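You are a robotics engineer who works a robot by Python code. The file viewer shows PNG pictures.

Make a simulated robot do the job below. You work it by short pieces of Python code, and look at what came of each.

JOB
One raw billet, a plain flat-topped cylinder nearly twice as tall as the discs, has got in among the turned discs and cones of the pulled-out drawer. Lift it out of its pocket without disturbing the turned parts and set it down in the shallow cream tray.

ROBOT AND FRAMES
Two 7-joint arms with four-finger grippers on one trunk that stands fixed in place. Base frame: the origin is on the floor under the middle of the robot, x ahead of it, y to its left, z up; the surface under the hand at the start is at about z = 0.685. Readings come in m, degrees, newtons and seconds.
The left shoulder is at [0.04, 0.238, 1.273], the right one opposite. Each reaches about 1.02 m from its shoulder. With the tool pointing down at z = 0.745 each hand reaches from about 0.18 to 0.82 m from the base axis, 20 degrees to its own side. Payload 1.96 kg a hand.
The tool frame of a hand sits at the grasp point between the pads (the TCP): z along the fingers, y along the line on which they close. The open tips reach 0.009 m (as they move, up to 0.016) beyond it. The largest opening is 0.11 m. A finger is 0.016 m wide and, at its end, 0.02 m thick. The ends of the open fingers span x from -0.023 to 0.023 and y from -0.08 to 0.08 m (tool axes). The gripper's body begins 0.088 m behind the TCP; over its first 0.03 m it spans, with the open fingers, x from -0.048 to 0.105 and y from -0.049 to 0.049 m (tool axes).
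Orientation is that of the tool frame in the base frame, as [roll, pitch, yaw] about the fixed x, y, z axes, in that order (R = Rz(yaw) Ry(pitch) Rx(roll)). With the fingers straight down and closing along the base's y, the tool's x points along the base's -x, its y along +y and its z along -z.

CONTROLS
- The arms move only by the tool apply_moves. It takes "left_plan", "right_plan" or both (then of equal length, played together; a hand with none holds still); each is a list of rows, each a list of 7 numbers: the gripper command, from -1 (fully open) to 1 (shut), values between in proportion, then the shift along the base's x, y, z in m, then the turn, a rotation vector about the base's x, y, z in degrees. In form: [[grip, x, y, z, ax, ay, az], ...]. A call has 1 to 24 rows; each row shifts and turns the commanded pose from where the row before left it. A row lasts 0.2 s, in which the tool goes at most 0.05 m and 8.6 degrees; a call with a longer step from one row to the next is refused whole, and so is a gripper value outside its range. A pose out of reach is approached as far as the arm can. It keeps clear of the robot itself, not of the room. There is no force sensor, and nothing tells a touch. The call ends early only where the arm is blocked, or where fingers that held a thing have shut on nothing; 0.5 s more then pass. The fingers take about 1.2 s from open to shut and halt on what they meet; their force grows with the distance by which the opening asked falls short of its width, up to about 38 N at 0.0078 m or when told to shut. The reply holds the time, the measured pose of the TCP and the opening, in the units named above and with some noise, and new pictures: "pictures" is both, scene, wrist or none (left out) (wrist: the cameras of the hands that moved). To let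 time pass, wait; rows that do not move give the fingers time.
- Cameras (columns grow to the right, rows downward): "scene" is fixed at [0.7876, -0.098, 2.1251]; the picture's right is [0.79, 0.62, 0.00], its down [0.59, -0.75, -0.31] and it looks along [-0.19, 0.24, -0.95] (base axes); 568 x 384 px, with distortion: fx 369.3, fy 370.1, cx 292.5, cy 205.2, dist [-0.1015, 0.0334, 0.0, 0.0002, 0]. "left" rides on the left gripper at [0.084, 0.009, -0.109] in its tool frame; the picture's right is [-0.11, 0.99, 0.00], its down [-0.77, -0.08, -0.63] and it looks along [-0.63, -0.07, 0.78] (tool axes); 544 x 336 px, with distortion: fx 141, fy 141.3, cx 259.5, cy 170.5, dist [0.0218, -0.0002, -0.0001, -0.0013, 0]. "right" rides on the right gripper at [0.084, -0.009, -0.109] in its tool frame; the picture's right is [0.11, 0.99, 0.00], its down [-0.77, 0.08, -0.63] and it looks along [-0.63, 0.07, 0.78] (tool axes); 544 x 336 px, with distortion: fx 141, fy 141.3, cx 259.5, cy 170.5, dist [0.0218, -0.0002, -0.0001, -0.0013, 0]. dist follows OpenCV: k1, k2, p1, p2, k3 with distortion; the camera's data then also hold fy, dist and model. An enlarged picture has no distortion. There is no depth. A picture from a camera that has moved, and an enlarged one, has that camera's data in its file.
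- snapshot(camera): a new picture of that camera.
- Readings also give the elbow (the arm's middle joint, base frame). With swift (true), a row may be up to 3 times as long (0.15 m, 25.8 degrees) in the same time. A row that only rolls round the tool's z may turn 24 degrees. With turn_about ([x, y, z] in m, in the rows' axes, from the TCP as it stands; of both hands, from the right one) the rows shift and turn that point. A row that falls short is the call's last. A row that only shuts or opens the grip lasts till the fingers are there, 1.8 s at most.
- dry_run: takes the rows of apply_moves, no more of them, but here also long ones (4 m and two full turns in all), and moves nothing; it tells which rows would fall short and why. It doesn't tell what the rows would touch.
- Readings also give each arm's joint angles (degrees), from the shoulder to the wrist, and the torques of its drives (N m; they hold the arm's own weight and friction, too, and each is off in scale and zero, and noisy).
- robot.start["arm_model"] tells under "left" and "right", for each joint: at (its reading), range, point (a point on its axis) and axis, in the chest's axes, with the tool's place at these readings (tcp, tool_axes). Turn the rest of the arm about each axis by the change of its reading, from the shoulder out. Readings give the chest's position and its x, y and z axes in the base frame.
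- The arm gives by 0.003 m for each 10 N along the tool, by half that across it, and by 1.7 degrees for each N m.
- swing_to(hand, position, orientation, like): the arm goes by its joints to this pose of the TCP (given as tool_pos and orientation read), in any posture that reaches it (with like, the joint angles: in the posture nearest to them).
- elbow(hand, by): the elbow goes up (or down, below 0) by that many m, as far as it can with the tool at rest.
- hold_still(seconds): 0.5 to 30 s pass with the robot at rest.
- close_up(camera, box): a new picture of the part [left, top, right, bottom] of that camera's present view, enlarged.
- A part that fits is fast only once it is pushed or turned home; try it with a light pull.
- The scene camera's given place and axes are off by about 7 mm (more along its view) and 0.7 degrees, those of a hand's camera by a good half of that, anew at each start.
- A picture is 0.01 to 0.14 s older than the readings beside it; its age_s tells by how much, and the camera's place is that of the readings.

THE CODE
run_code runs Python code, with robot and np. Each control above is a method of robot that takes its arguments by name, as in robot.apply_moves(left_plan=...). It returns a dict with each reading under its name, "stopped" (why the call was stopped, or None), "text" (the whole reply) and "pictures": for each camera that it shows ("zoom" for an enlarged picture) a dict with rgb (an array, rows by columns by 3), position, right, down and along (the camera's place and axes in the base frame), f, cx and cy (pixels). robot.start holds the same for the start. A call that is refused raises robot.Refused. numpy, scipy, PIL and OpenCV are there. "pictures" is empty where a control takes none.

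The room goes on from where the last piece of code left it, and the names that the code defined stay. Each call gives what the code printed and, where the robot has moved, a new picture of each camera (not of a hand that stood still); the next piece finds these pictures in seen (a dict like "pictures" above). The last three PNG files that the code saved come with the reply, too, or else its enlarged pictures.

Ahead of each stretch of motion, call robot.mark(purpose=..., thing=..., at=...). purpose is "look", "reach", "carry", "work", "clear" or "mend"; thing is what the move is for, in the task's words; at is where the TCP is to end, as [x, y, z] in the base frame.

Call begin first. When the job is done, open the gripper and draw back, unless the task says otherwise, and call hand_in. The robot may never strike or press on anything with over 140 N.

Request:
begin()

```text
The code runs in /workdir/runs/start0.
clock: 0.0
left_tool_pos: [0.3065, 0.1981, 1.4208]
left_orientation: [-179.9, 0.1, -171.2]
left_finger_gap: 0.11
left_joint angles: [147.8, 43.8, -94.3, 119.2, -79.5, 124.7, -136.0]
left_joint torques: [15.11, -7.53, 6.65, -7.58, -0.09, -0.02, 0.0]
left_elbow: [0.2239, 0.5245, 1.5598]
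right_tool_pos: [0.3512, -0.1006, 1.3774]
right_orientation: [179.9, -0.1, -171.3]
right_finger_gap: 0.1102
right_joint angles: [120.4, 28.8, -68.7, 116.9, -98.4, 134.8, -139.3]
right_joint torques: [21.8, -1.67, 7.71, -6.27, 0.01, 0.05, 0.04]
right_elbow: [0.3815, -0.4236, 1.487]
chest position: [0.0011, 0.0003, 1.2727]
chest axes: [[1.0, 0.0, 0.0], [0.0, 1.0, 0.0], [0.0, 0.0, 1.0]]
at 0 s; pictures: scene, right, left
```

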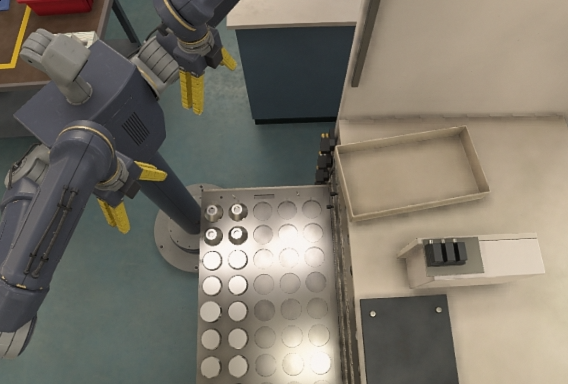

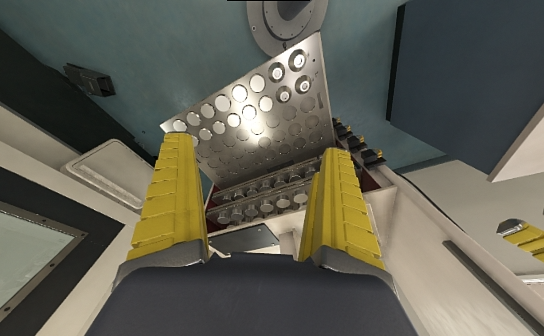

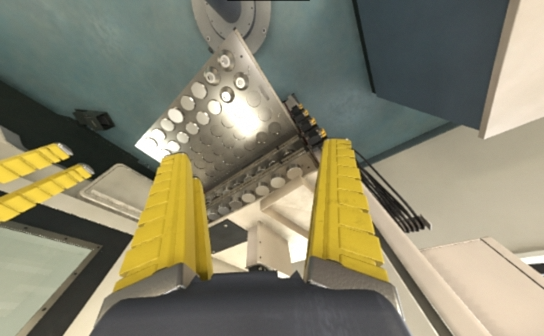

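```python
import numpy as np
from PIL import Image
print(robot.start.keys())
for k,p in robot.start['pictures'].items():
    print(k,{a:b for a,b in p.items() if a!='rgb'})
print(robot.start['arm_model'])
z1=robot.close_up(camera='scene',box=[180,180,350,300])
z2=robot.close_up(camera='scene',box=[180,270,350,384])
z3=robot.close_up(camera='right',box=[150,20,340,160])
for z in (z1,z2,z3):
    p=z['pictures']['zoom']; print(p['rgb'].shape,{a:b for a,b in p.items() if a!='rgb'})
```

```text
dict_keys(['stopped', 'text', 'clock', 'left_tool_pos', 'left_orientation', 'left_finger_gap', 'left_joint angles', 'left_joint torques', 'left_elbow', 'right_tool_pos', 'right_orientation', 'right_finger_gap', 'right_joint angles', 'right_joint torques', 'right_elbow', 'chest position', 'chest axes', 'pictures', 'arm_model'])
scene {'position': array([ 0.7876, -0.098 ,  2.1251]), 'right': array([0.7885, 0.6151, 0.    ]), 'down': array([ 0.5854, -0.7505, -0.3068]), 'along': array([-0.1887,  0.2419, -0.9518]), 'f': 369.3, 'cx': 292.5, 'cy': 205.2, 'fy': 370.1, 'dist': array([-0.1015,  0.0334,  0.    ,  0.0002,  0.    ]), 'model': 'radial', 'age_s': 0.116}
right {'position': array([ 0.2684, -0.1233,  1.4868]), 'right': array([-0.2546,  0.967 ,  0.0023]), 'down': array([0.7514, 0.1963, 0.63  ]), 'along': array([ 0.6087,  0.1621, -0.7766]), 'f': 141.0, 'cx': 259.5, 'cy': 170.5, 'fy': 141.3, 'dist': array([ 0.0218, -0.0002, -0.0001, -0.0013,  0.    ]), 'model': 'radial', 'age_s': 0.111}
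left {'position': array([0.2227, 0.1941, 1.5289]), 'right': array([-4.770e-02,  9.989e-01, -4.000e-04]), 'down': array([0.7755, 0.0372, 0.6302]), 'along': array([ 0.6296,  0.0297, -0.7764]), 'f': 141.0, 'cx': 259.5, 'cy': 170.5, 'fy': 141.3, 'dist': array([ 0.0218, -0.0002, -0.0001, -0.0013,  0.    ]), 'model': 'radial', 'age_s': 0.098}
{'left': {'at': [147.83, 43.83, -94.33, 119.15, -79.45, 124.72, -135.97], 'range': [[-66.0, 170.0], [-23.0, 147.0], [-147.0, 147.0], [2.0, 144.0], [-164.0, 164.0], [-164.0, 164.0], [-172.0, 172.0]], 'point': [[0.04, 0.1611, 0.0], [0.04, 0.2383, 0.0], [0.091, 0.3303, 0.0811], [0.2242, 0.521, 0.2882], [0.2632, 0.4233, 0.3342], [0.3075, 0.1978, 0.3757], [0.3075, 0.1977, 0.3207]], 'axis': [[0.0, -1.0, 0.0], [-0.8465, 0.0, 0.5324], [-0.3841, -0.6926, -0.6106], [0.8162, 0.0545, -0.5752], [-0.1899, 0.9656, -0.1779], [0.4989, 0.7082, 0.4995], [-0.0002, 0.001, 1.0]], 'slides': [False, False, False, False, False, False, False], 'tcp': [0.3076, 0.1975, 0.1479], 'tool_axes': [[-0.9881, -0.1536, 0.0], [-0.1536, 0.9881, -0.001], [0.0002, -0.001, -1.0]]}, 'right': {'at': [120.43, 28.79, -68.74, 116.87, -98.38, 134.84, -139.32], 'range': [[-66.0, 170.0], [-23.0, 147.0], [-147.0, 147.0], [2.0, 144.0], [-164.0, 164.0], [-164.0, 164.0], [-172.0, 172.0]], 'point': [[0.04, -0.1611, 0.0], [0.04, -0.2383, 0.0], [0.1403, -0.3022, 0.0589], [0.3811, -0.4244, 0.2143], [0.3889, -0.3224, 0.2664], [0.3514, -0.1014, 0.332], [0.3514, -0.1013, 0.277]], 'axis': [[0.0, -1.0, 0.0], [0.5065, 0.0, -0.8622], [0.7557, -0.4816, 0.4439], [-0.6226, -0.3177, 0.7151], [-0.1602, 0.9463, 0.281], [-0.6577, 0.5651, -0.498], [-0.0013, 0.0023, -1.0]], 'slides': [False, False, False, False, False, False, False], 'tcp': [0.3511, -0.1009, 0.1041], 'tool_axes': [[-0.9885, -0.1509, 0.0009], [-0.151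, 0.9885, 0.0025], [-0.0013, 0.0023, -1.0]]}}
(383, 568, 3) {'position': array([ 0.7876, -0.098 ,  2.1251]), 'right': array([0.7885, 0.6151, 0.    ]), 'down': array([ 0.5854, -0.7505, -0.3068]), 'along': array([-0.1887,  0.2419, -0.9518]), 'f': 1163.0, 'cx': 372.5, 'cy': 80.0, 'age_s': 0.116}
(383, 568, 3) {'position': array([ 0.7876, -0.098 ,  2.1251]), 'right': array([0.7885, 0.6151, 0.    ]), 'down': array([ 0.5854, -0.7505, -0.3068]), 'along': array([-0.1887,  0.2419, -0.9518]), 'f': 1185.4, 'cx': 375.7, 'cy': -208.5, 'age_s': 0.116}
(333, 544, 3) {'position': array([ 0.2684, -0.1233,  1.4868]), 'right': array([-0.2546,  0.967 ,  0.0023]), 'down': array([0.7514, 0.1963, 0.63  ]), 'along': array([ 0.6087,  0.1621, -0.7766]), 'f': 344.3, 'cx': 305.7, 'cy': 357.9, 'age_s': 0.111}
at 0 s; pictures: 002_zoom.png, 003_zoom.png, 004_zoom.png
```

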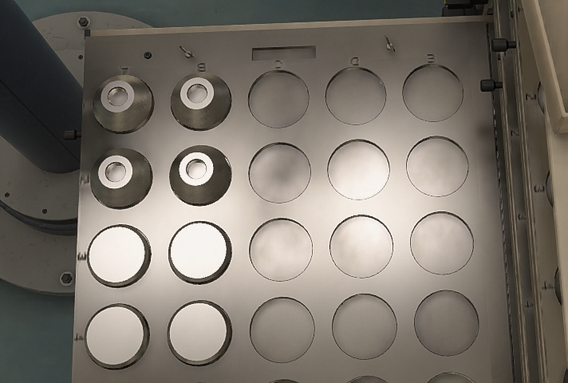

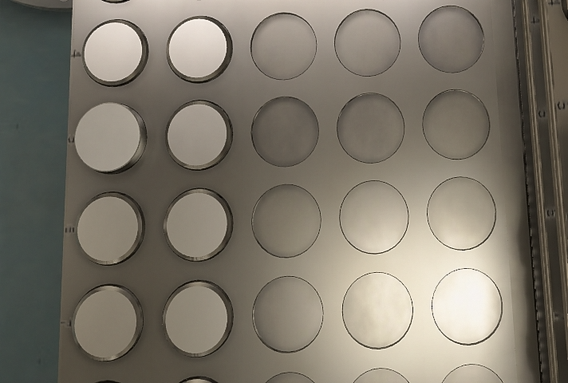

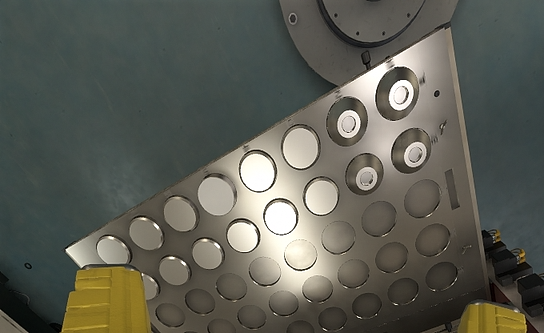

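```python
def save(p,name,scale=1):
    im=Image.fromarray(p['rgb'])
    if scale!=1: im=im.resize((int(im.width*scale),int(im.height*scale)),Image.LANCZOS)
    im.save(name)
def meta(p): return {a:b for a,b in p.items() if a!='rgb'}
zs=robot.close_up(camera='scene',box=[185,280,275,341])['pictures']['zoom']
zr=robot.close_up(camera='right',box=[165,80,255,136])['pictures']['zoom']
zl=robot.close_up(camera='left',box=[130,90,220,146])['pictures']['zoom']
for n,p in (('zs',zs),('zr',zr),('zl',zl)):
    print(meta(p)); save(p,n+'.png',2)
```

```text
{'position': array([ 0.7876, -0.098 ,  2.1251]), 'right': array([0.7885, 0.6151, 0.    ]), 'down': array([ 0.5854, -0.7505, -0.3068]), 'along': array([-0.1887,  0.2419, -0.9518]), 'f': 2225.1, 'cx': 667.9, 'cy': -451.6, 'age_s': 0.116}
{'position': array([ 0.2684, -0.1233,  1.4868]), 'right': array([-0.2546,  0.967 ,  0.0023]), 'down': array([0.7514, 0.1963, 0.63  ]), 'along': array([ 0.6087,  0.1621, -0.7766]), 'f': 845.5, 'cx': 564.5, 'cy': 536.6, 'age_s': 0.111}
{'position': array([0.2227, 0.1941, 1.5289]), 'right': array([-4.770e-02,  9.989e-01, -4.000e-04]), 'down': array([0.7755, 0.0372, 0.6302]), 'along': array([ 0.6296,  0.0297, -0.7764]), 'f': 844.3, 'cx': 768.2, 'cy': 476.1, 'age_s': 0.098}
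at 0 s; pictures: zs.png, zr.png, zl.png
```

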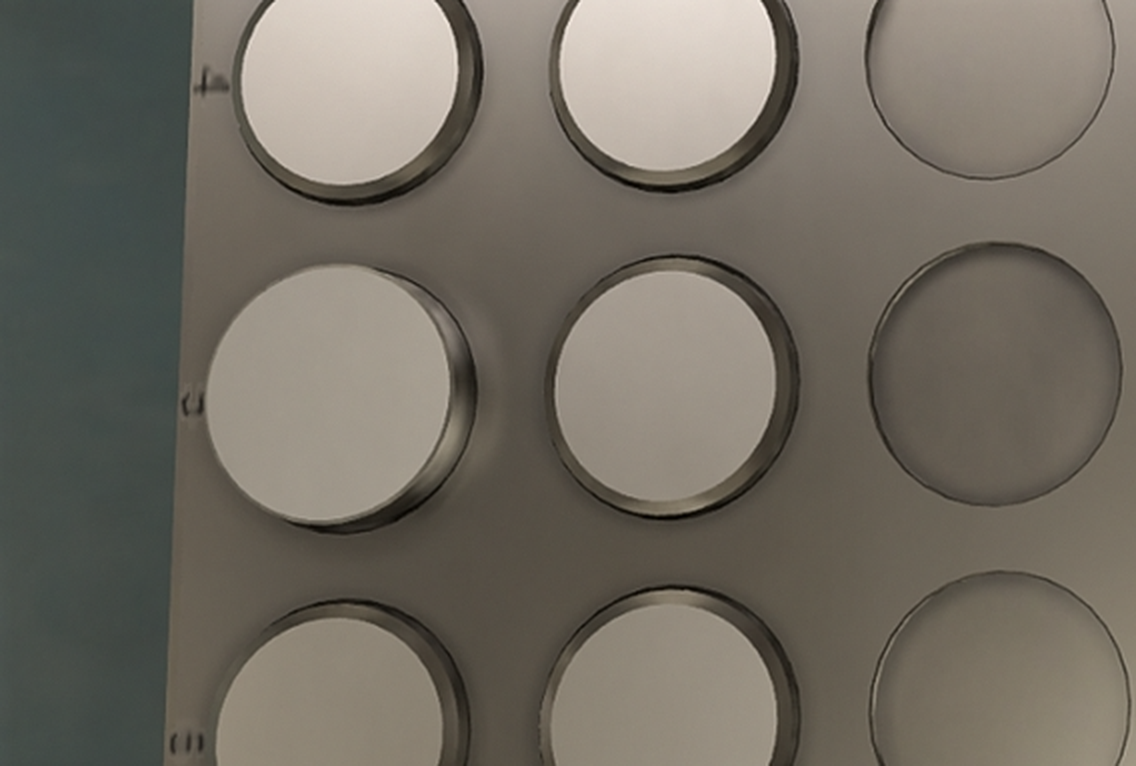

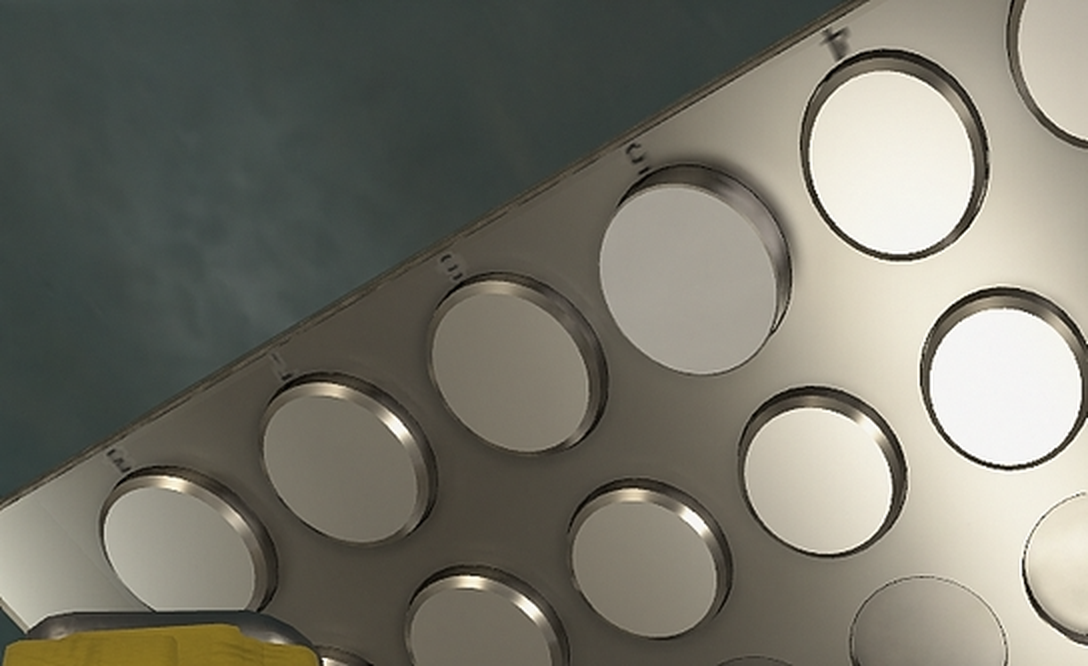

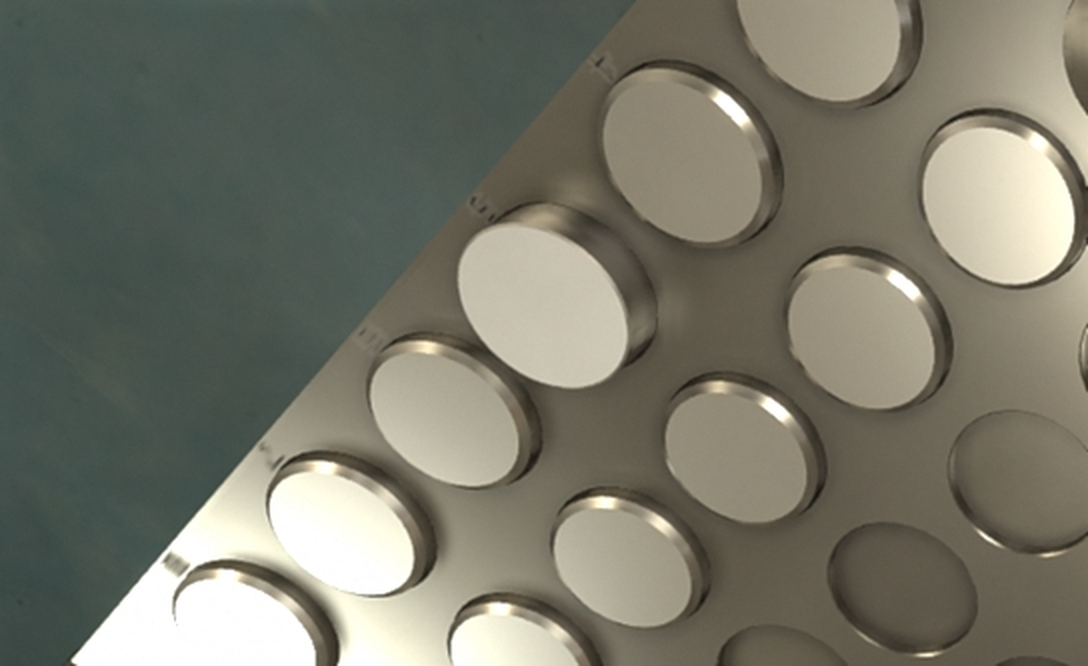

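```python
import cv2
def ray(p,u,v):
    if 'dist' in p:
        K=np.array([[p['f'],0,p['cx']],[0,p['fy'],p['cy']],[0,0,1]])
        x,y=cv2.undistortPoints(np.array([[[u,v]]],float),K,np.array(p['dist']))[0,0]
    else:
        x,y=(u-p['cx'])/p['f'],(v-p['cy'])/p['f']
    d=x*np.array(p['right'])+y*np.array(p['down'])+np.array(p['along'])
    return np.array(p['position']),d/np.linalg.norm(d)
def proj(p,X):
    d=np.array(X)-p['position']; c=np.array([d@p['right'],d@p['down'],d@p['along']])
    if 'dist' in p:
        K=np.array([[p['f'],0,p['cx']],[0,p['fy'],p['cy']],[0,0,1]])
        return cv2.projectPoints(c[None],np.zeros(3),np.zeros(3),K,np.array(p['dist']))[0][0,0]
    return np.array([p['cx']+p['f']*c[0]/c[2],p['cy']+p['f']*c[1]/c[2]])
def tri(rs):
    A=np.zeros((3,3));b=np.zeros(3)
    for o,d in rs:
        M=np.eye(3)-np.outer(d,d);A+=M;b+=M@o
    X=np.linalg.solve(A,b)
    return X,[round(float(np.linalg.norm(np.cross(X-o,d))),4) for o,d in rs]
def onz(p,u,v,z):
    o,d=ray(p,u,v); return o+d*(z-o[2])/d[2]
h=lambda u,v:((u+.5)/2-.5,(v+.5)/2-.5)
pts={'A5':[(328,394),(688,278),(543,304)],
'B5':[(665,385),(818,480),(738,457)],
'A4':[(349,70),(891,162),(681,162)],
'A6':[(329,733),(512,371),(446,419)],
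'C5':[(995,373),(929,650),(902,588)]}
for k,v in pts.items():
    rs=[ray(p,*h(*uv)) for p,uv in zip((zs,zr,zl),v)]
    print(k,tri(rs),tri(rs[1:]))
```

```text
A5 (array([ 0.51191883, -0.26076546,  0.70234425]), [0.0077, 0.0089, 0.0087]) (array([ 0.49724873, -0.25029286,  0.73840246]), [0.0045, 0.0045])
B5 (array([ 0.59110176, -0.19525253,  0.68613488]), [0.0061, 0.0086, 0.008]) (array([ 0.57521798, -0.18824664,  0.71854426]), [0.005, 0.005])
A4 (array([ 0.44820256, -0.18438301,  0.68854305]), [0.0078, 0.0092, 0.0084]) (array([ 0.43661514, -0.17749647,  0.72358947]), [0.0045, 0.0045])
A6 (array([ 0.57637012, -0.33604564,  0.6891113 ]), [0.0075, 0.0089, 0.0087]) (array([ 0.55970872, -0.32310167,  0.7242207 ]), [0.0052, 0.0052])
C5 (array([ 0.66900329, -0.12922063,  0.67332942]), [0.0057, 0.0088, 0.0083]) (array([ 0.64950121, -0.12425977,  0.70737878]), [0.0048, 0.0048])
at 0 s; pictures: none, as the robot has not moved
```

```python
ts=robot.close_up(camera='scene',box=[300,100,560,300])['pictures']['zoom']
tr=robot.close_up(camera='right',box=[180,110,420,280])['pictures']['zoom']
tl=robot.close_up(camera='left',box=[180,110,420,280])['pictures']['zoom']
for n,p in (('ts',ts),('tr',tr),('tl',tl)):
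    print(meta(p)); save(p,n+'.png',2)
```

```text
{'position': array([ 0.7876, -0.098 ,  2.1251]), 'right': array([0.7885, 0.6151, 0.    ]), 'down': array([ 0.5854, -0.7505, -0.3068]), 'along': array([-0.1887,  0.2419, -0.9518]), 'f': 671.5, 'cx': 20.3, 'cy': 201.5, 'age_s': 0.116}
{'position': array([ 0.2684, -0.1233,  1.4868]), 'right': array([-0.2546,  0.967 ,  0.0023]), 'down': array([0.7514, 0.1963, 0.63  ]), 'along': array([ 0.6087,  0.1621, -0.7766]), 'f': 279.6, 'cx': 194.4, 'cy': 118.9, 'age_s': 0.111}
{'position': array([0.2227, 0.1941, 1.5289]), 'right': array([-4.770e-02,  9.989e-01, -4.000e-04]), 'down': array([0.7755, 0.0372, 0.6302]), 'along': array([ 0.6296,  0.0297, -0.7764]), 'f': 279.6, 'cx': 194.4, 'cy': 118.9, 'age_s': 0.098}
at 0 s; pictures: ts.png, tr.png, tl.png
```

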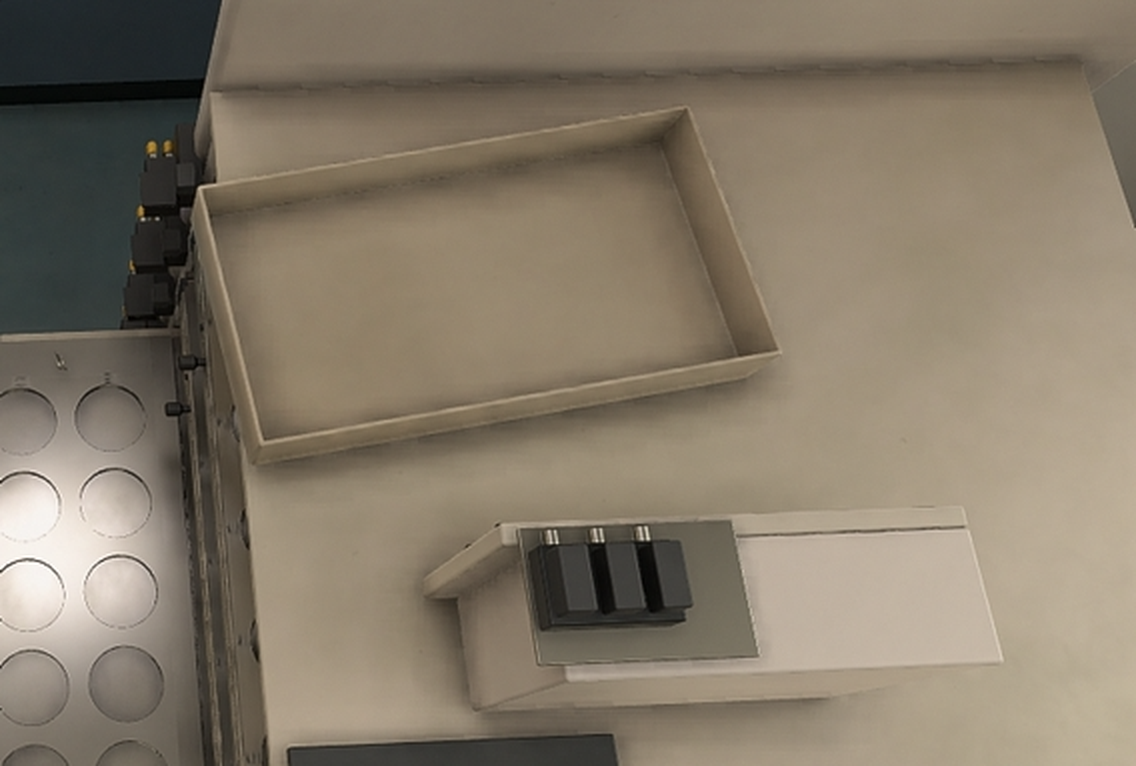

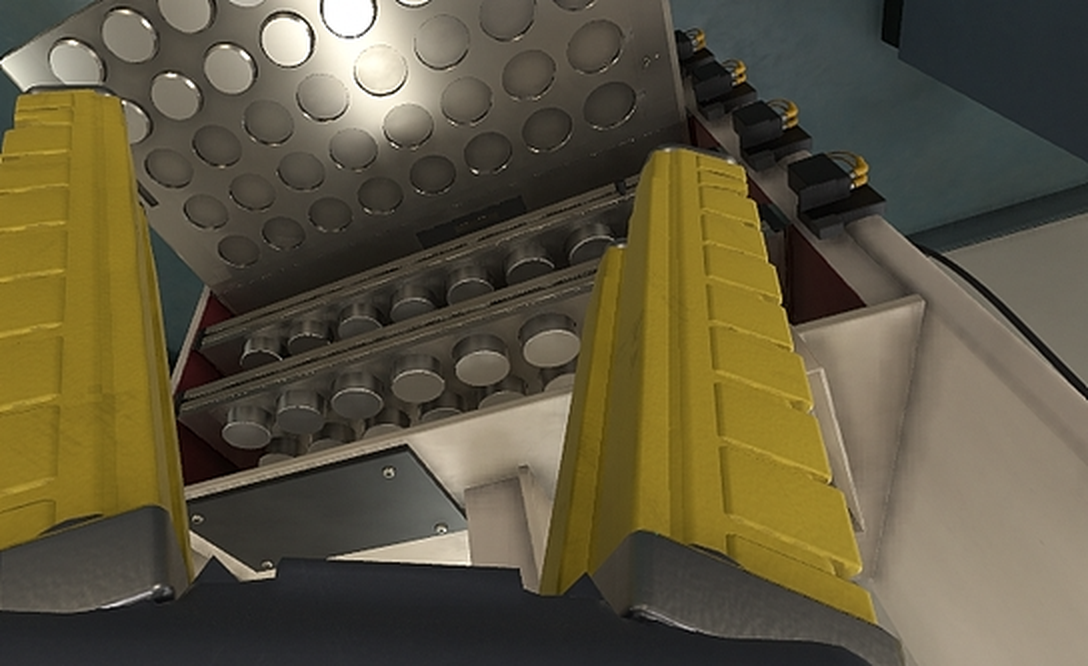

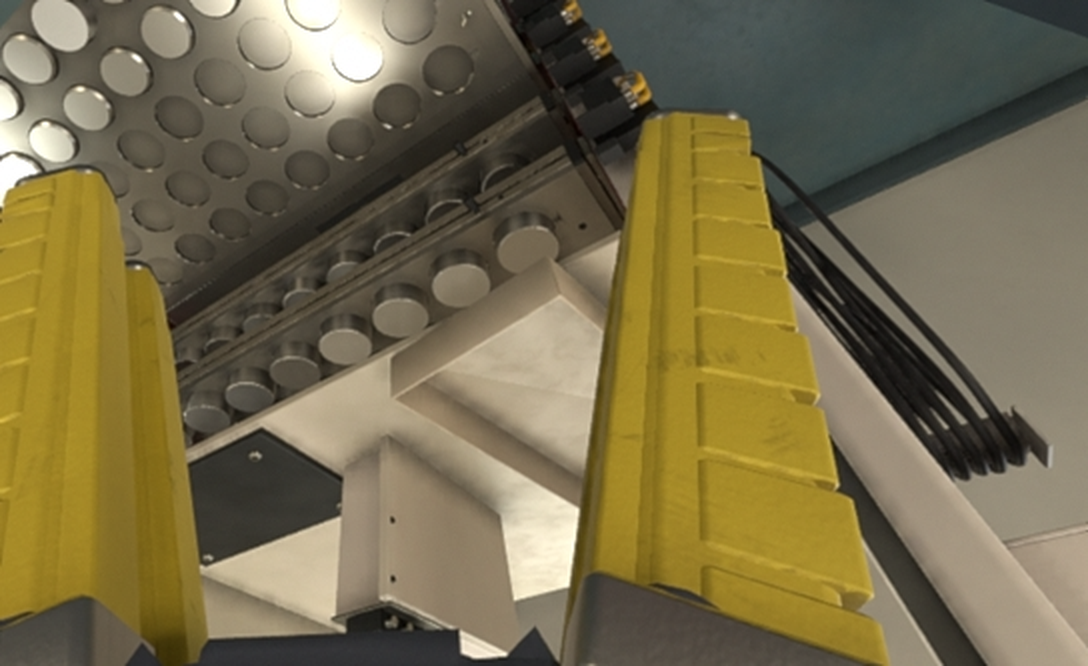

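```python
S=robot.start['pictures']
F={'tray top NR':[(ts,261,444),(tl,393,398)],
'tray bot NR':[(ts,255,464),(tl,391,358)],
'tray top NL':[(ts,197,187),(tl,561,295)],
'dark corner':[(ts,288,748),(tl,262,429),(tr,408,444)],
'tower base':[(ts,424,590),(tl,385,436),(tr,523,466)],
'wall corner':[(ts,211,92),(tr,922,300)],
'tower top':[(ts,502,524),(tl,388,597)],
'E1':[(ts,111,418),(tl,449,70),(tr,609,104)],
'E2':[(ts,115,503),(tl,397,106),(tr,546,130)],
}
for k,v in F.items():
    print(k,tri([ray(p,*h(u,w)) for p,u,w in v]))
for n,p in S.items(): save(p,'s_'+n+'.png',2.5)
```

```text
tray top NR (array([0.74560909, 0.2227767 , 1.16223597]), [0.0002, 0.0002])
tray bot NR (array([0.74845058, 0.22292805, 1.10581713]), [0.0021, 0.0021])
tray top NL (array([0.58231313, 0.36897635, 1.15868797]), [0.0017, 0.0017])
dark corner (array([0.8904865 , 0.06132926, 1.10823484]), [0.0023, 0.0069, 0.0076])
tower base (array([0.9060189 , 0.22383512, 1.10525796]), [0.0021, 0.0054, 0.0069])
wall corner (array([0.52031402, 0.48464244, 1.09428071]), [0.0054, 0.0054])
tower top (array([0.90014289, 0.22488207, 1.30522101]), [0.0, 0.0])
E1 (array([0.56733331, 0.30960045, 0.66625794]), [0.0045, 0.0058, 0.0099])
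E2 (array([0.63161991, 0.23082315, 0.67139666]), [0.0039, 0.0058, 0.0087])
at 0 s; pictures: s_scene.png, s_right.png, s_left.png
```

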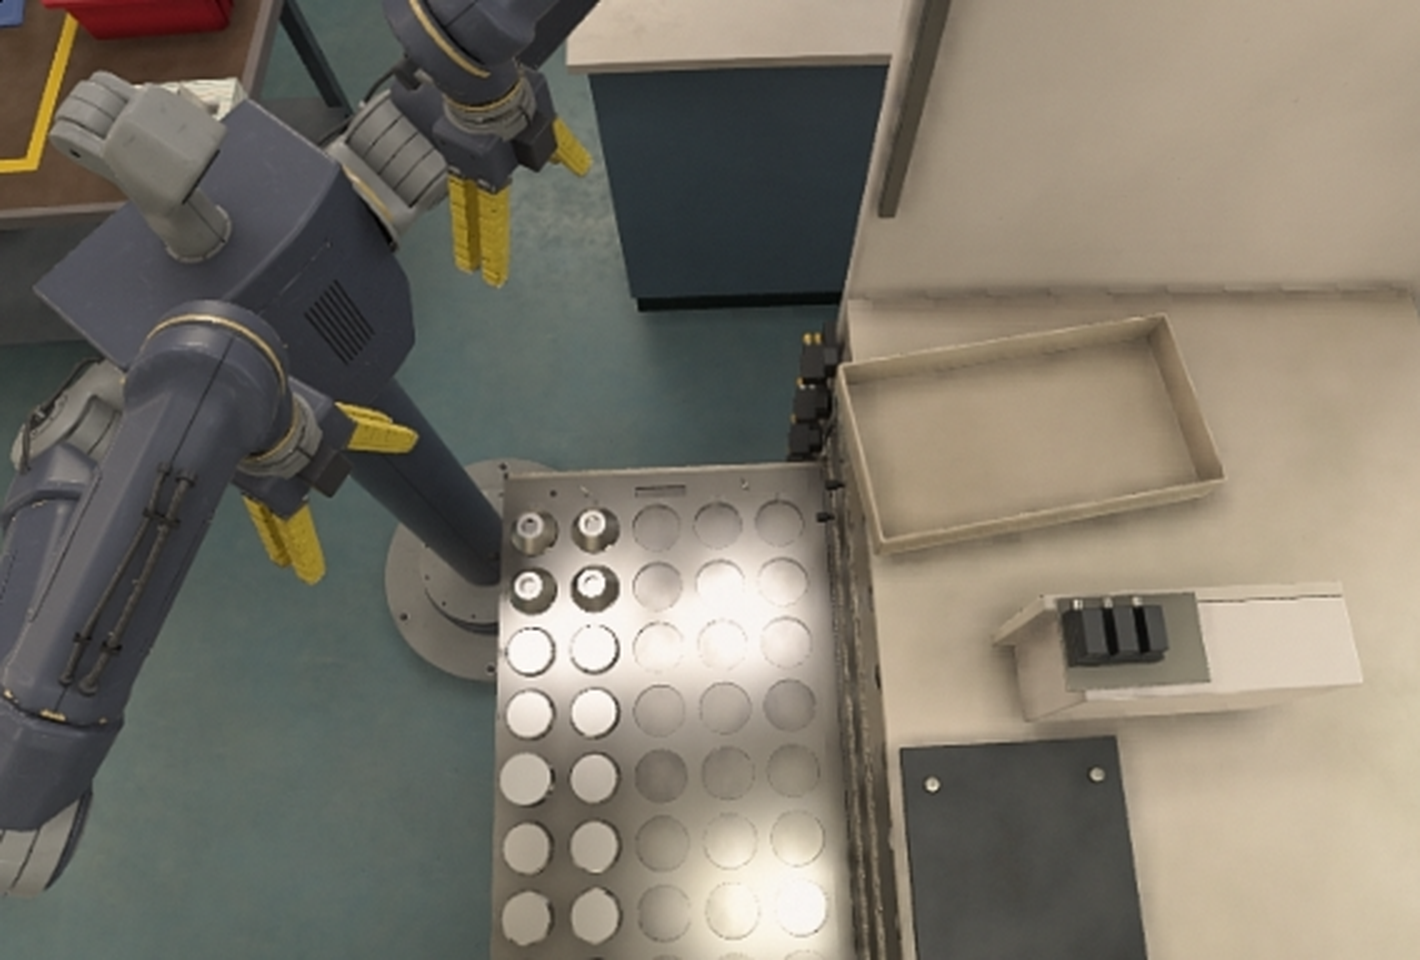

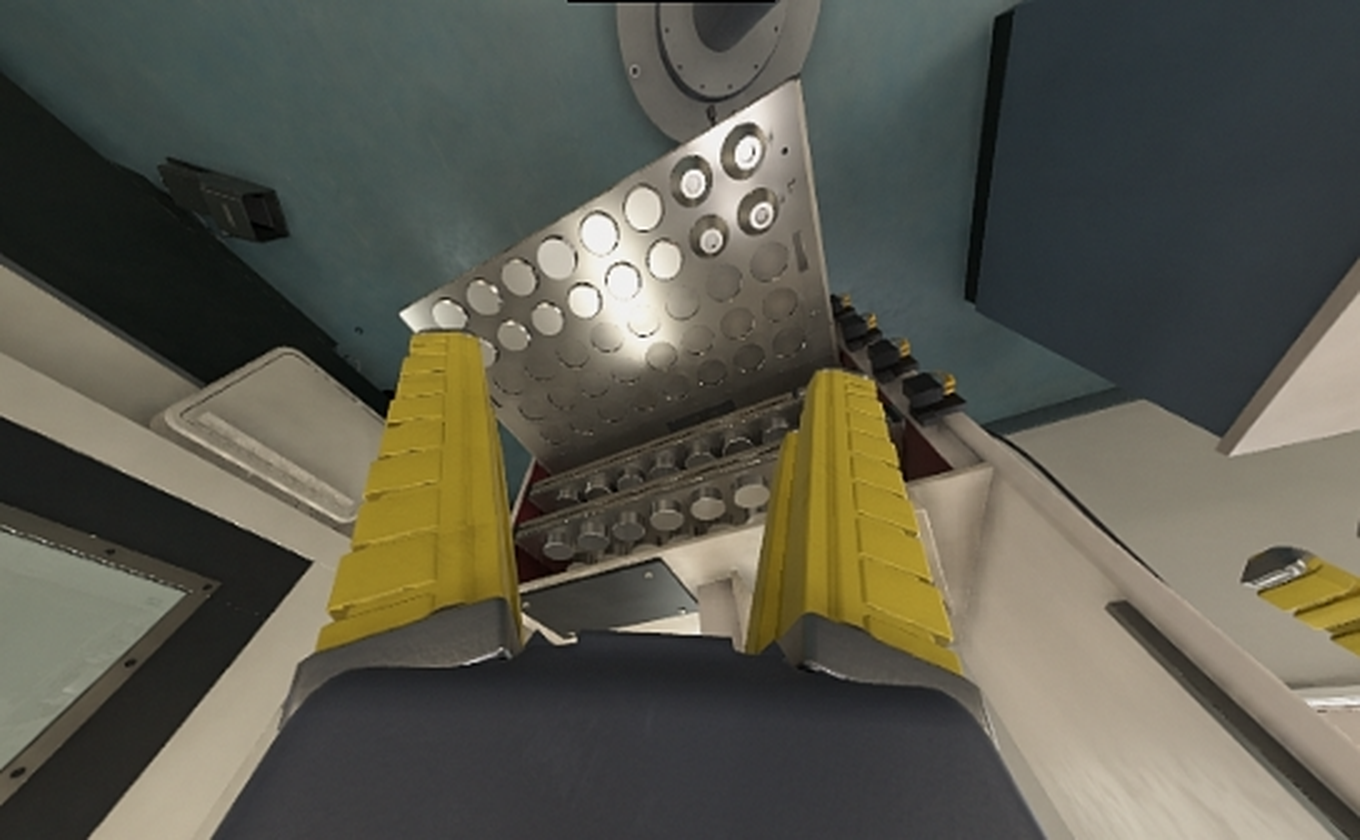

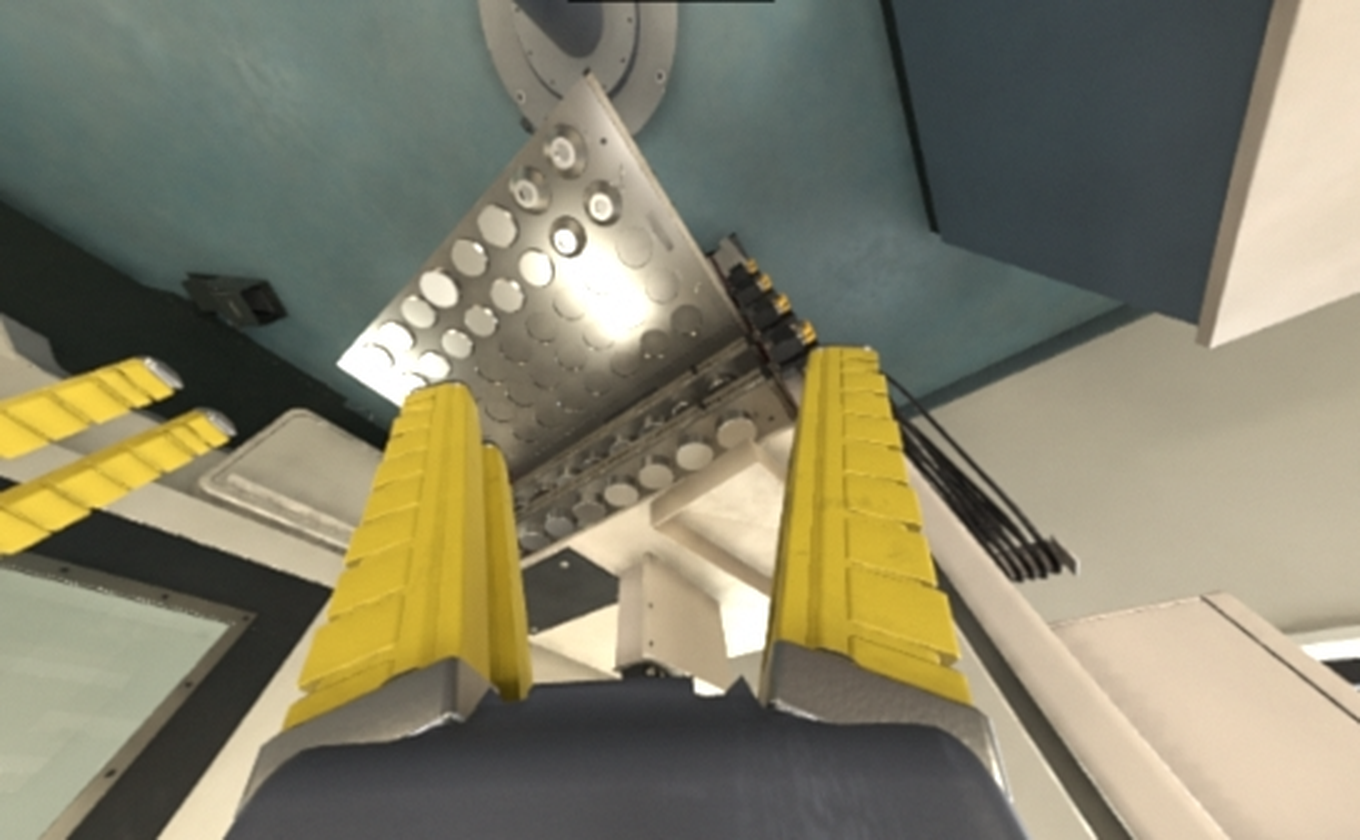

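```python
a=robot.close_up(camera='right',box=[30,110,190,230])['pictures']['zoom']; save(a,'a.png',2)
b=robot.close_up(camera='left',box=[50,140,180,240])['pictures']['zoom']; save(b,'b.png',2)
g=lambda u,v:((u+.5)/2.5-.5,(v+.5)/2.5-.5)
print(tri([ray(S['right'],*g(285,346)),ray(S['left'],*g(297,408))]))
print(tri([ray(S['right'],*g(157,420)),ray(S['left'],*g(200,484))]))
for n,uv in dict(NL=(197,187),NR=(261,444),FR=(781,352),FL=(689,107)).items(): print(n,onz(ts,*h(*uv),1.16))
for uv in [(211,92),(1084,58),(268,760)]: print(onz(ts,*h(*uv),1.105))
```

```text
(array([ 1.14424012, -1.18963014,  0.34360997]), [0.0075, 0.0075])
(array([ 1.2033425 , -1.25511743,  0.70159279]), [0.0046, 0.0046])
NL [0.58274008 0.36649303 1.16      ]
NR [0.74548422 0.22333062 1.16      ]
FR [1.01681354 0.52780999 1.16      ]
FL [0.8557771  0.67089141 1.16      ]
[0.52728323 0.47398603 1.105     ]
[1.10665371 0.96855897 1.105     ]
[0.88624125 0.04673624 1.105     ]
at 0 s; pictures: a.png, b.png
```

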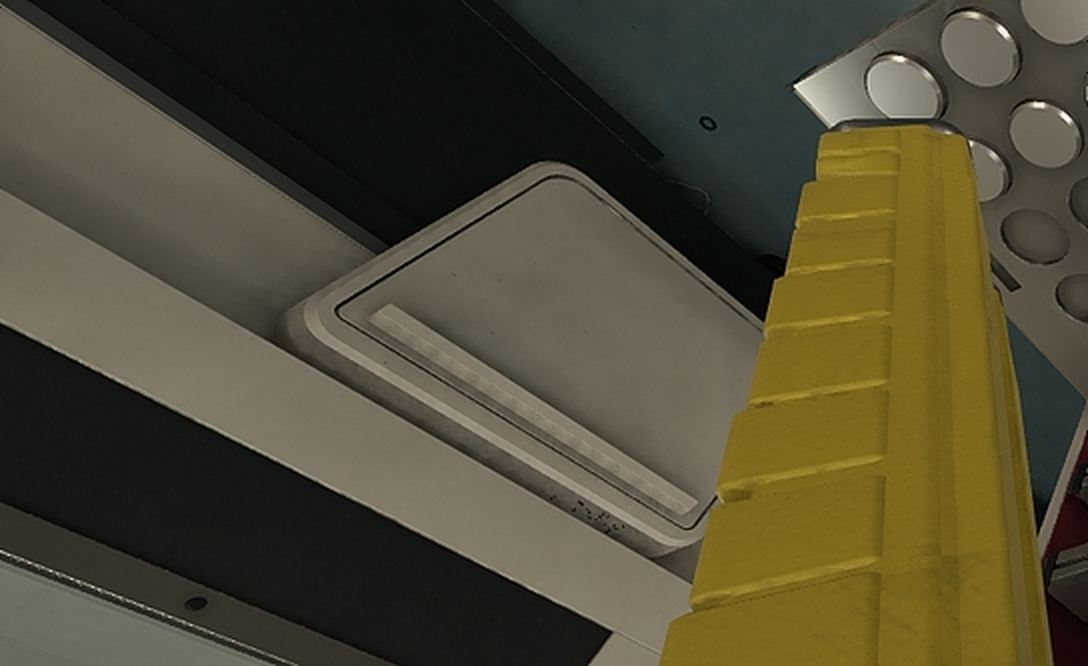

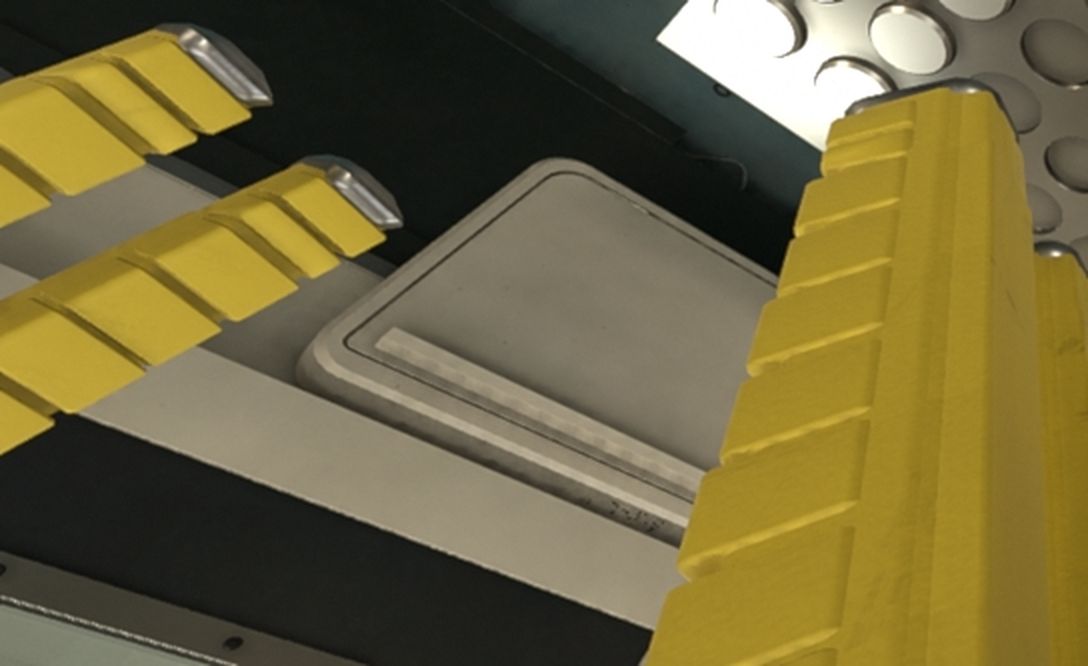

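```python
from scipy.spatial.transform import Rotation as Rot
p0=np.array(robot.start['left_tool_pos'])
def rows_via(p,pts,grip):
    out=[]
    for q,rz in pts:
        q=np.array(q); out.append([grip,*(q-p),0,0,rz]); p=q
    return out
r=robot.dry_run(left_plan=rows_via(p0,[([0.42,0.12,1.05],-7),([0.51,-0.26,0.82],-6.8),([0.51,-0.26,0.70],0)],-1))
print(r)
r=robot.dry_run(left_plan=rows_via(p0,[([0.42,0.12,1.05],-7),([0.51,-0.26,0.82],-6.8),([0.51,-0.26,0.70],0),([0.51,-0.26,0.82],0),([0.52,0.1,1.0],0),([0.55,0.19,1.24],0),([0.73,0.36,1.24],0),([0.73,0.36,1.14],0)],-1))
print(r)
print('bar end',tri([ray(S['scene'],*g(887,215)),ray(S['right'],*g(1115,604))]))
```

```text
{'stopped': None, 'text': "left hand would fall short: row 3 (row 3: the arm would meet the robot's body; short by 0.05 m and 0.0 degrees; no clear posture reaches the last pose from here; it does with the tool turned by [-1.0, -15.0, 0.0] degrees about the base axes)", 'left hand would fall short': "row 3 (row 3: the arm would meet the robot's body; short by 0.05 m and 0.0 degrees; no clear posture reaches the last pose from here; it does with the tool turned by [-1.0, -15.0, 0.0] degrees about the base axes)", 'pictures': {}}
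{'stopped': None, 'text': "left hand would fall short: row 3, 4, 7, 8 (row 3: the arm would meet the robot's body; short by 0.05 m and 0.0 degrees; another posture of the arm reaches the last pose)", 'left hand would fall short': "row 3, 4, 7, 8 (row 3: the arm would meet the robot's body; short by 0.05 m and 0.0 degrees; another posture of the arm reaches the last pose)", 'pictures': {}}
bar end (array([0.54021588, 0.48874854, 1.28964465]), [0.0069, 0.0069])
at 0 s; pictures: scene
```

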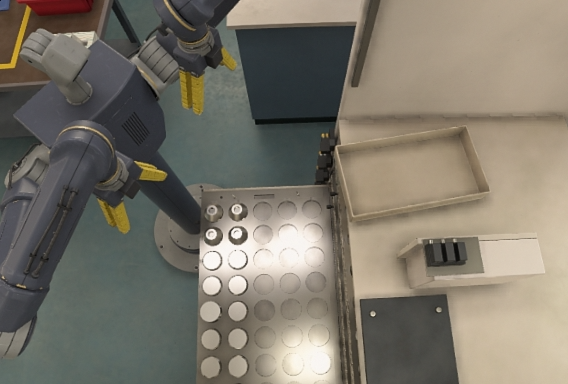

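```python
AM=robot.start['arm_model']; CH=np.array(robot.start['chest position'])
def fk(q,hand='left'):
    m=AM[hand]; R=np.eye(3); t=np.zeros(3); P=[];A=[]
    for i in range(7):
        a=np.array(m['axis'][i]);a=a/np.linalg.norm(a); p=np.array(m['point'][i])
        P.append(R@p+t+CH);A.append(R@a)
        Ri=Rot.from_rotvec(a*np.radians(q[i]-m['at'][i])).as_matrix()
        t=t+R@(p-Ri@p); R=R@Ri
    return R@np.array(m['tcp'])+t+CH, R@np.array(m['tool_axes']).T, np.array(P),np.array(A)
np.set_printoptions(precision=4,suppress=True,linewidth=150)
print(fk(np.zeros(7)))
R0=Rot.from_euler('xyz',robot.start['left_orientation'],degrees=True)
def Rt(yaw,tilt,side=0):
    # yaw: heading of the tool's -x; tilt>0: fingers lean forward along this heading
    return Rot.from_euler('z',yaw,degrees=True)*Rot.from_euler('y',-tilt,degrees=True)*Rot.from_euler('x',side,degrees=True)*Rot.from_matrix(np.diag([-1.,1,-1]))
def longrows(p,R,wps,grip=-1):
    out=[]
    for q,Q in wps:
        q=np.array(q,float); out.append([grip,*(q-p),*(Q*R.inv()).as_rotvec(degrees=True)]); p,R=q,Q
    return [[float(x) for x in r] for r in out]
for yaw in (-5,-25,-50,-95):
  for tilt in (0,5,10,15):
    Q=Rt(yaw,tilt)
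    r=robot.dry_run(left_plan=longrows(p0,R0,[([0.42,0.12,1.0],Rt(yaw/2,tilt/2)),([0.51,-0.26,0.80],Q),([0.51,-0.26,0.70],Q)]))
    print(yaw,tilt,r['text'])
```

```text
(array([0.0411, 0.2387, 0.2589]), array([[-1.    ,  0.0002,  0.    ],
       [ 0.0002,  1.    , -0.0001],
       [-0.    , -0.    , -1.    ]]), array([[0.0411, 0.1614, 1.2727],
       [0.0411, 0.2386, 1.2727],
       [0.0411, 0.2386, 1.1399],
       [0.0742, 0.2387, 0.8302],
       [0.041 , 0.2386, 0.7203],
       [0.041 , 0.2387, 0.4867],
       [0.041 , 0.2388, 0.4317]]), array([[ 0.    , -1.    ,  0.    ],
       [ 1.    ,  0.    ,  0.    ],
       [ 0.    , -0.0001,  1.    ],
       [-0.0001, -1.    , -0.0001],
       [-0.0001, -0.0001,  1.    ],
       [-0.0001, -0.8659,  0.5002],
       [-0.    ,  0.0001,  1.    ]]))
-5 0 left hand would fall short: row 3 (row 3: the arm would meet the robot's body; short by 0.07 m and 0.0 degrees; no clear posture reaches the last pose from here; it does with the tool turned by [-11.0, -10.0, 0.0] degrees about the base axes)
-5 5 left hand would fall short: row 3 (row 3: the arm would meet the robot's body; short by 0.047 m and 0.0 degrees; no clear posture reaches the last pose from here; it does with the tool turned by [-15.0, 1.0, -1.0] degrees about the base axes)
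-5 10 left hand would fall short: row 3 (row 3: the arm would meet the robot's body; short by 0.013 m and 0.0 degrees; no clear posture reaches the last pose from here; it does with the tool turned by [-15.0, 1.0, -3.0] degrees about the base axes)
-5 15 every row is in reach
-25 0 left hand would fall short: row 3 (row 3: the arm would meet the robot's body; short by 0.06 m and 0.0 degrees; no clear posture reaches the last pose from here; it does with the tool turned by [-6.0, -14.0, 0.0] degrees about the base axes)
-25 5 left hand would fall short: row 3 (row 3: the arm would meet the robot's body; short by 0.013 m and 0.0 degrees; no clear posture reaches the last pose from here; it does with the tool turned by [-6.0, -14.0, 0.0] degrees about the base axes)
-25 10 every row is in reach
-25 15 every row is in reach
-50 0 left hand would fall short: row 3 (row 3: the arm would meet the robot's body; short by 0.085 m and 0.0 degrees; no clear posture reaches the last pose from here; it does with the tool turned by [-11.0, -10.0, 0.0] degrees about the base axes)
-50 5 left hand would fall short: row 3 (row 3: the arm would meet the robot's body; short by 0.021 m and 0.0 degrees; no clear posture reaches the last pose from here; it does with the tool turned by [-1.0, -15.0, 1.0] degrees about the base axes)
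-50 10 every row is in reach
-50 15 every row is in reach
-95 0 left hand would fall short: row 2, 3 (row 2: joint 7 at its end (1 is at the shoulder); short by 0.184 m and 20.0 degrees; no clear posture reaches the last pose from here; it does with the tool turned by [-11.0, -10.0, 0.0] degrees about the base axes)
-95 5 left hand would fall short: row 2, 3 (row 2: joint 7 at its end (1 is at the shoulder); short by 0.16 m and 18.0 degrees; no clear posture reaches the last pose from here; it does with the tool turned by [-1.0, -15.0, 1.0] degrees about the base axes)
-95 10 left hand would fall short: row 2, 3 (row 2: joint 7 at its end (1 is at the shoulder); short by 0.139 m and 16.0 degrees; another posture of the arm reaches the last pose)
-95 15 left hand would fall short: row 2, 3 (row 2: joint 7 at its end (1 is at the shoulder); short by 0.119 m and 13.0 degrees; another posture of the arm reaches the last pose)
at 0 s; pictures: scene
```

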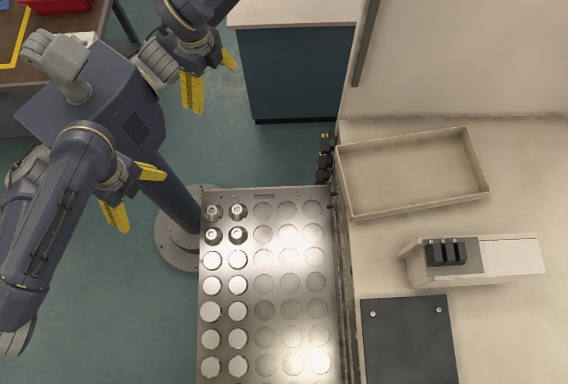

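```python
a=robot.close_up(camera='scene',box=[80,145,190,240])['pictures']['zoom']; save(a,'a.png',2)
b=robot.close_up(camera='scene',box=[150,20,260,125])['pictures']['zoom']; save(b,'b.png',2)
c=robot.close_up(camera='left',box=[0,130,110,230])['pictures']['zoom']; save(c,'c.png',2)
```

```text
at 0 s; pictures: a.png, b.png, c.png
```

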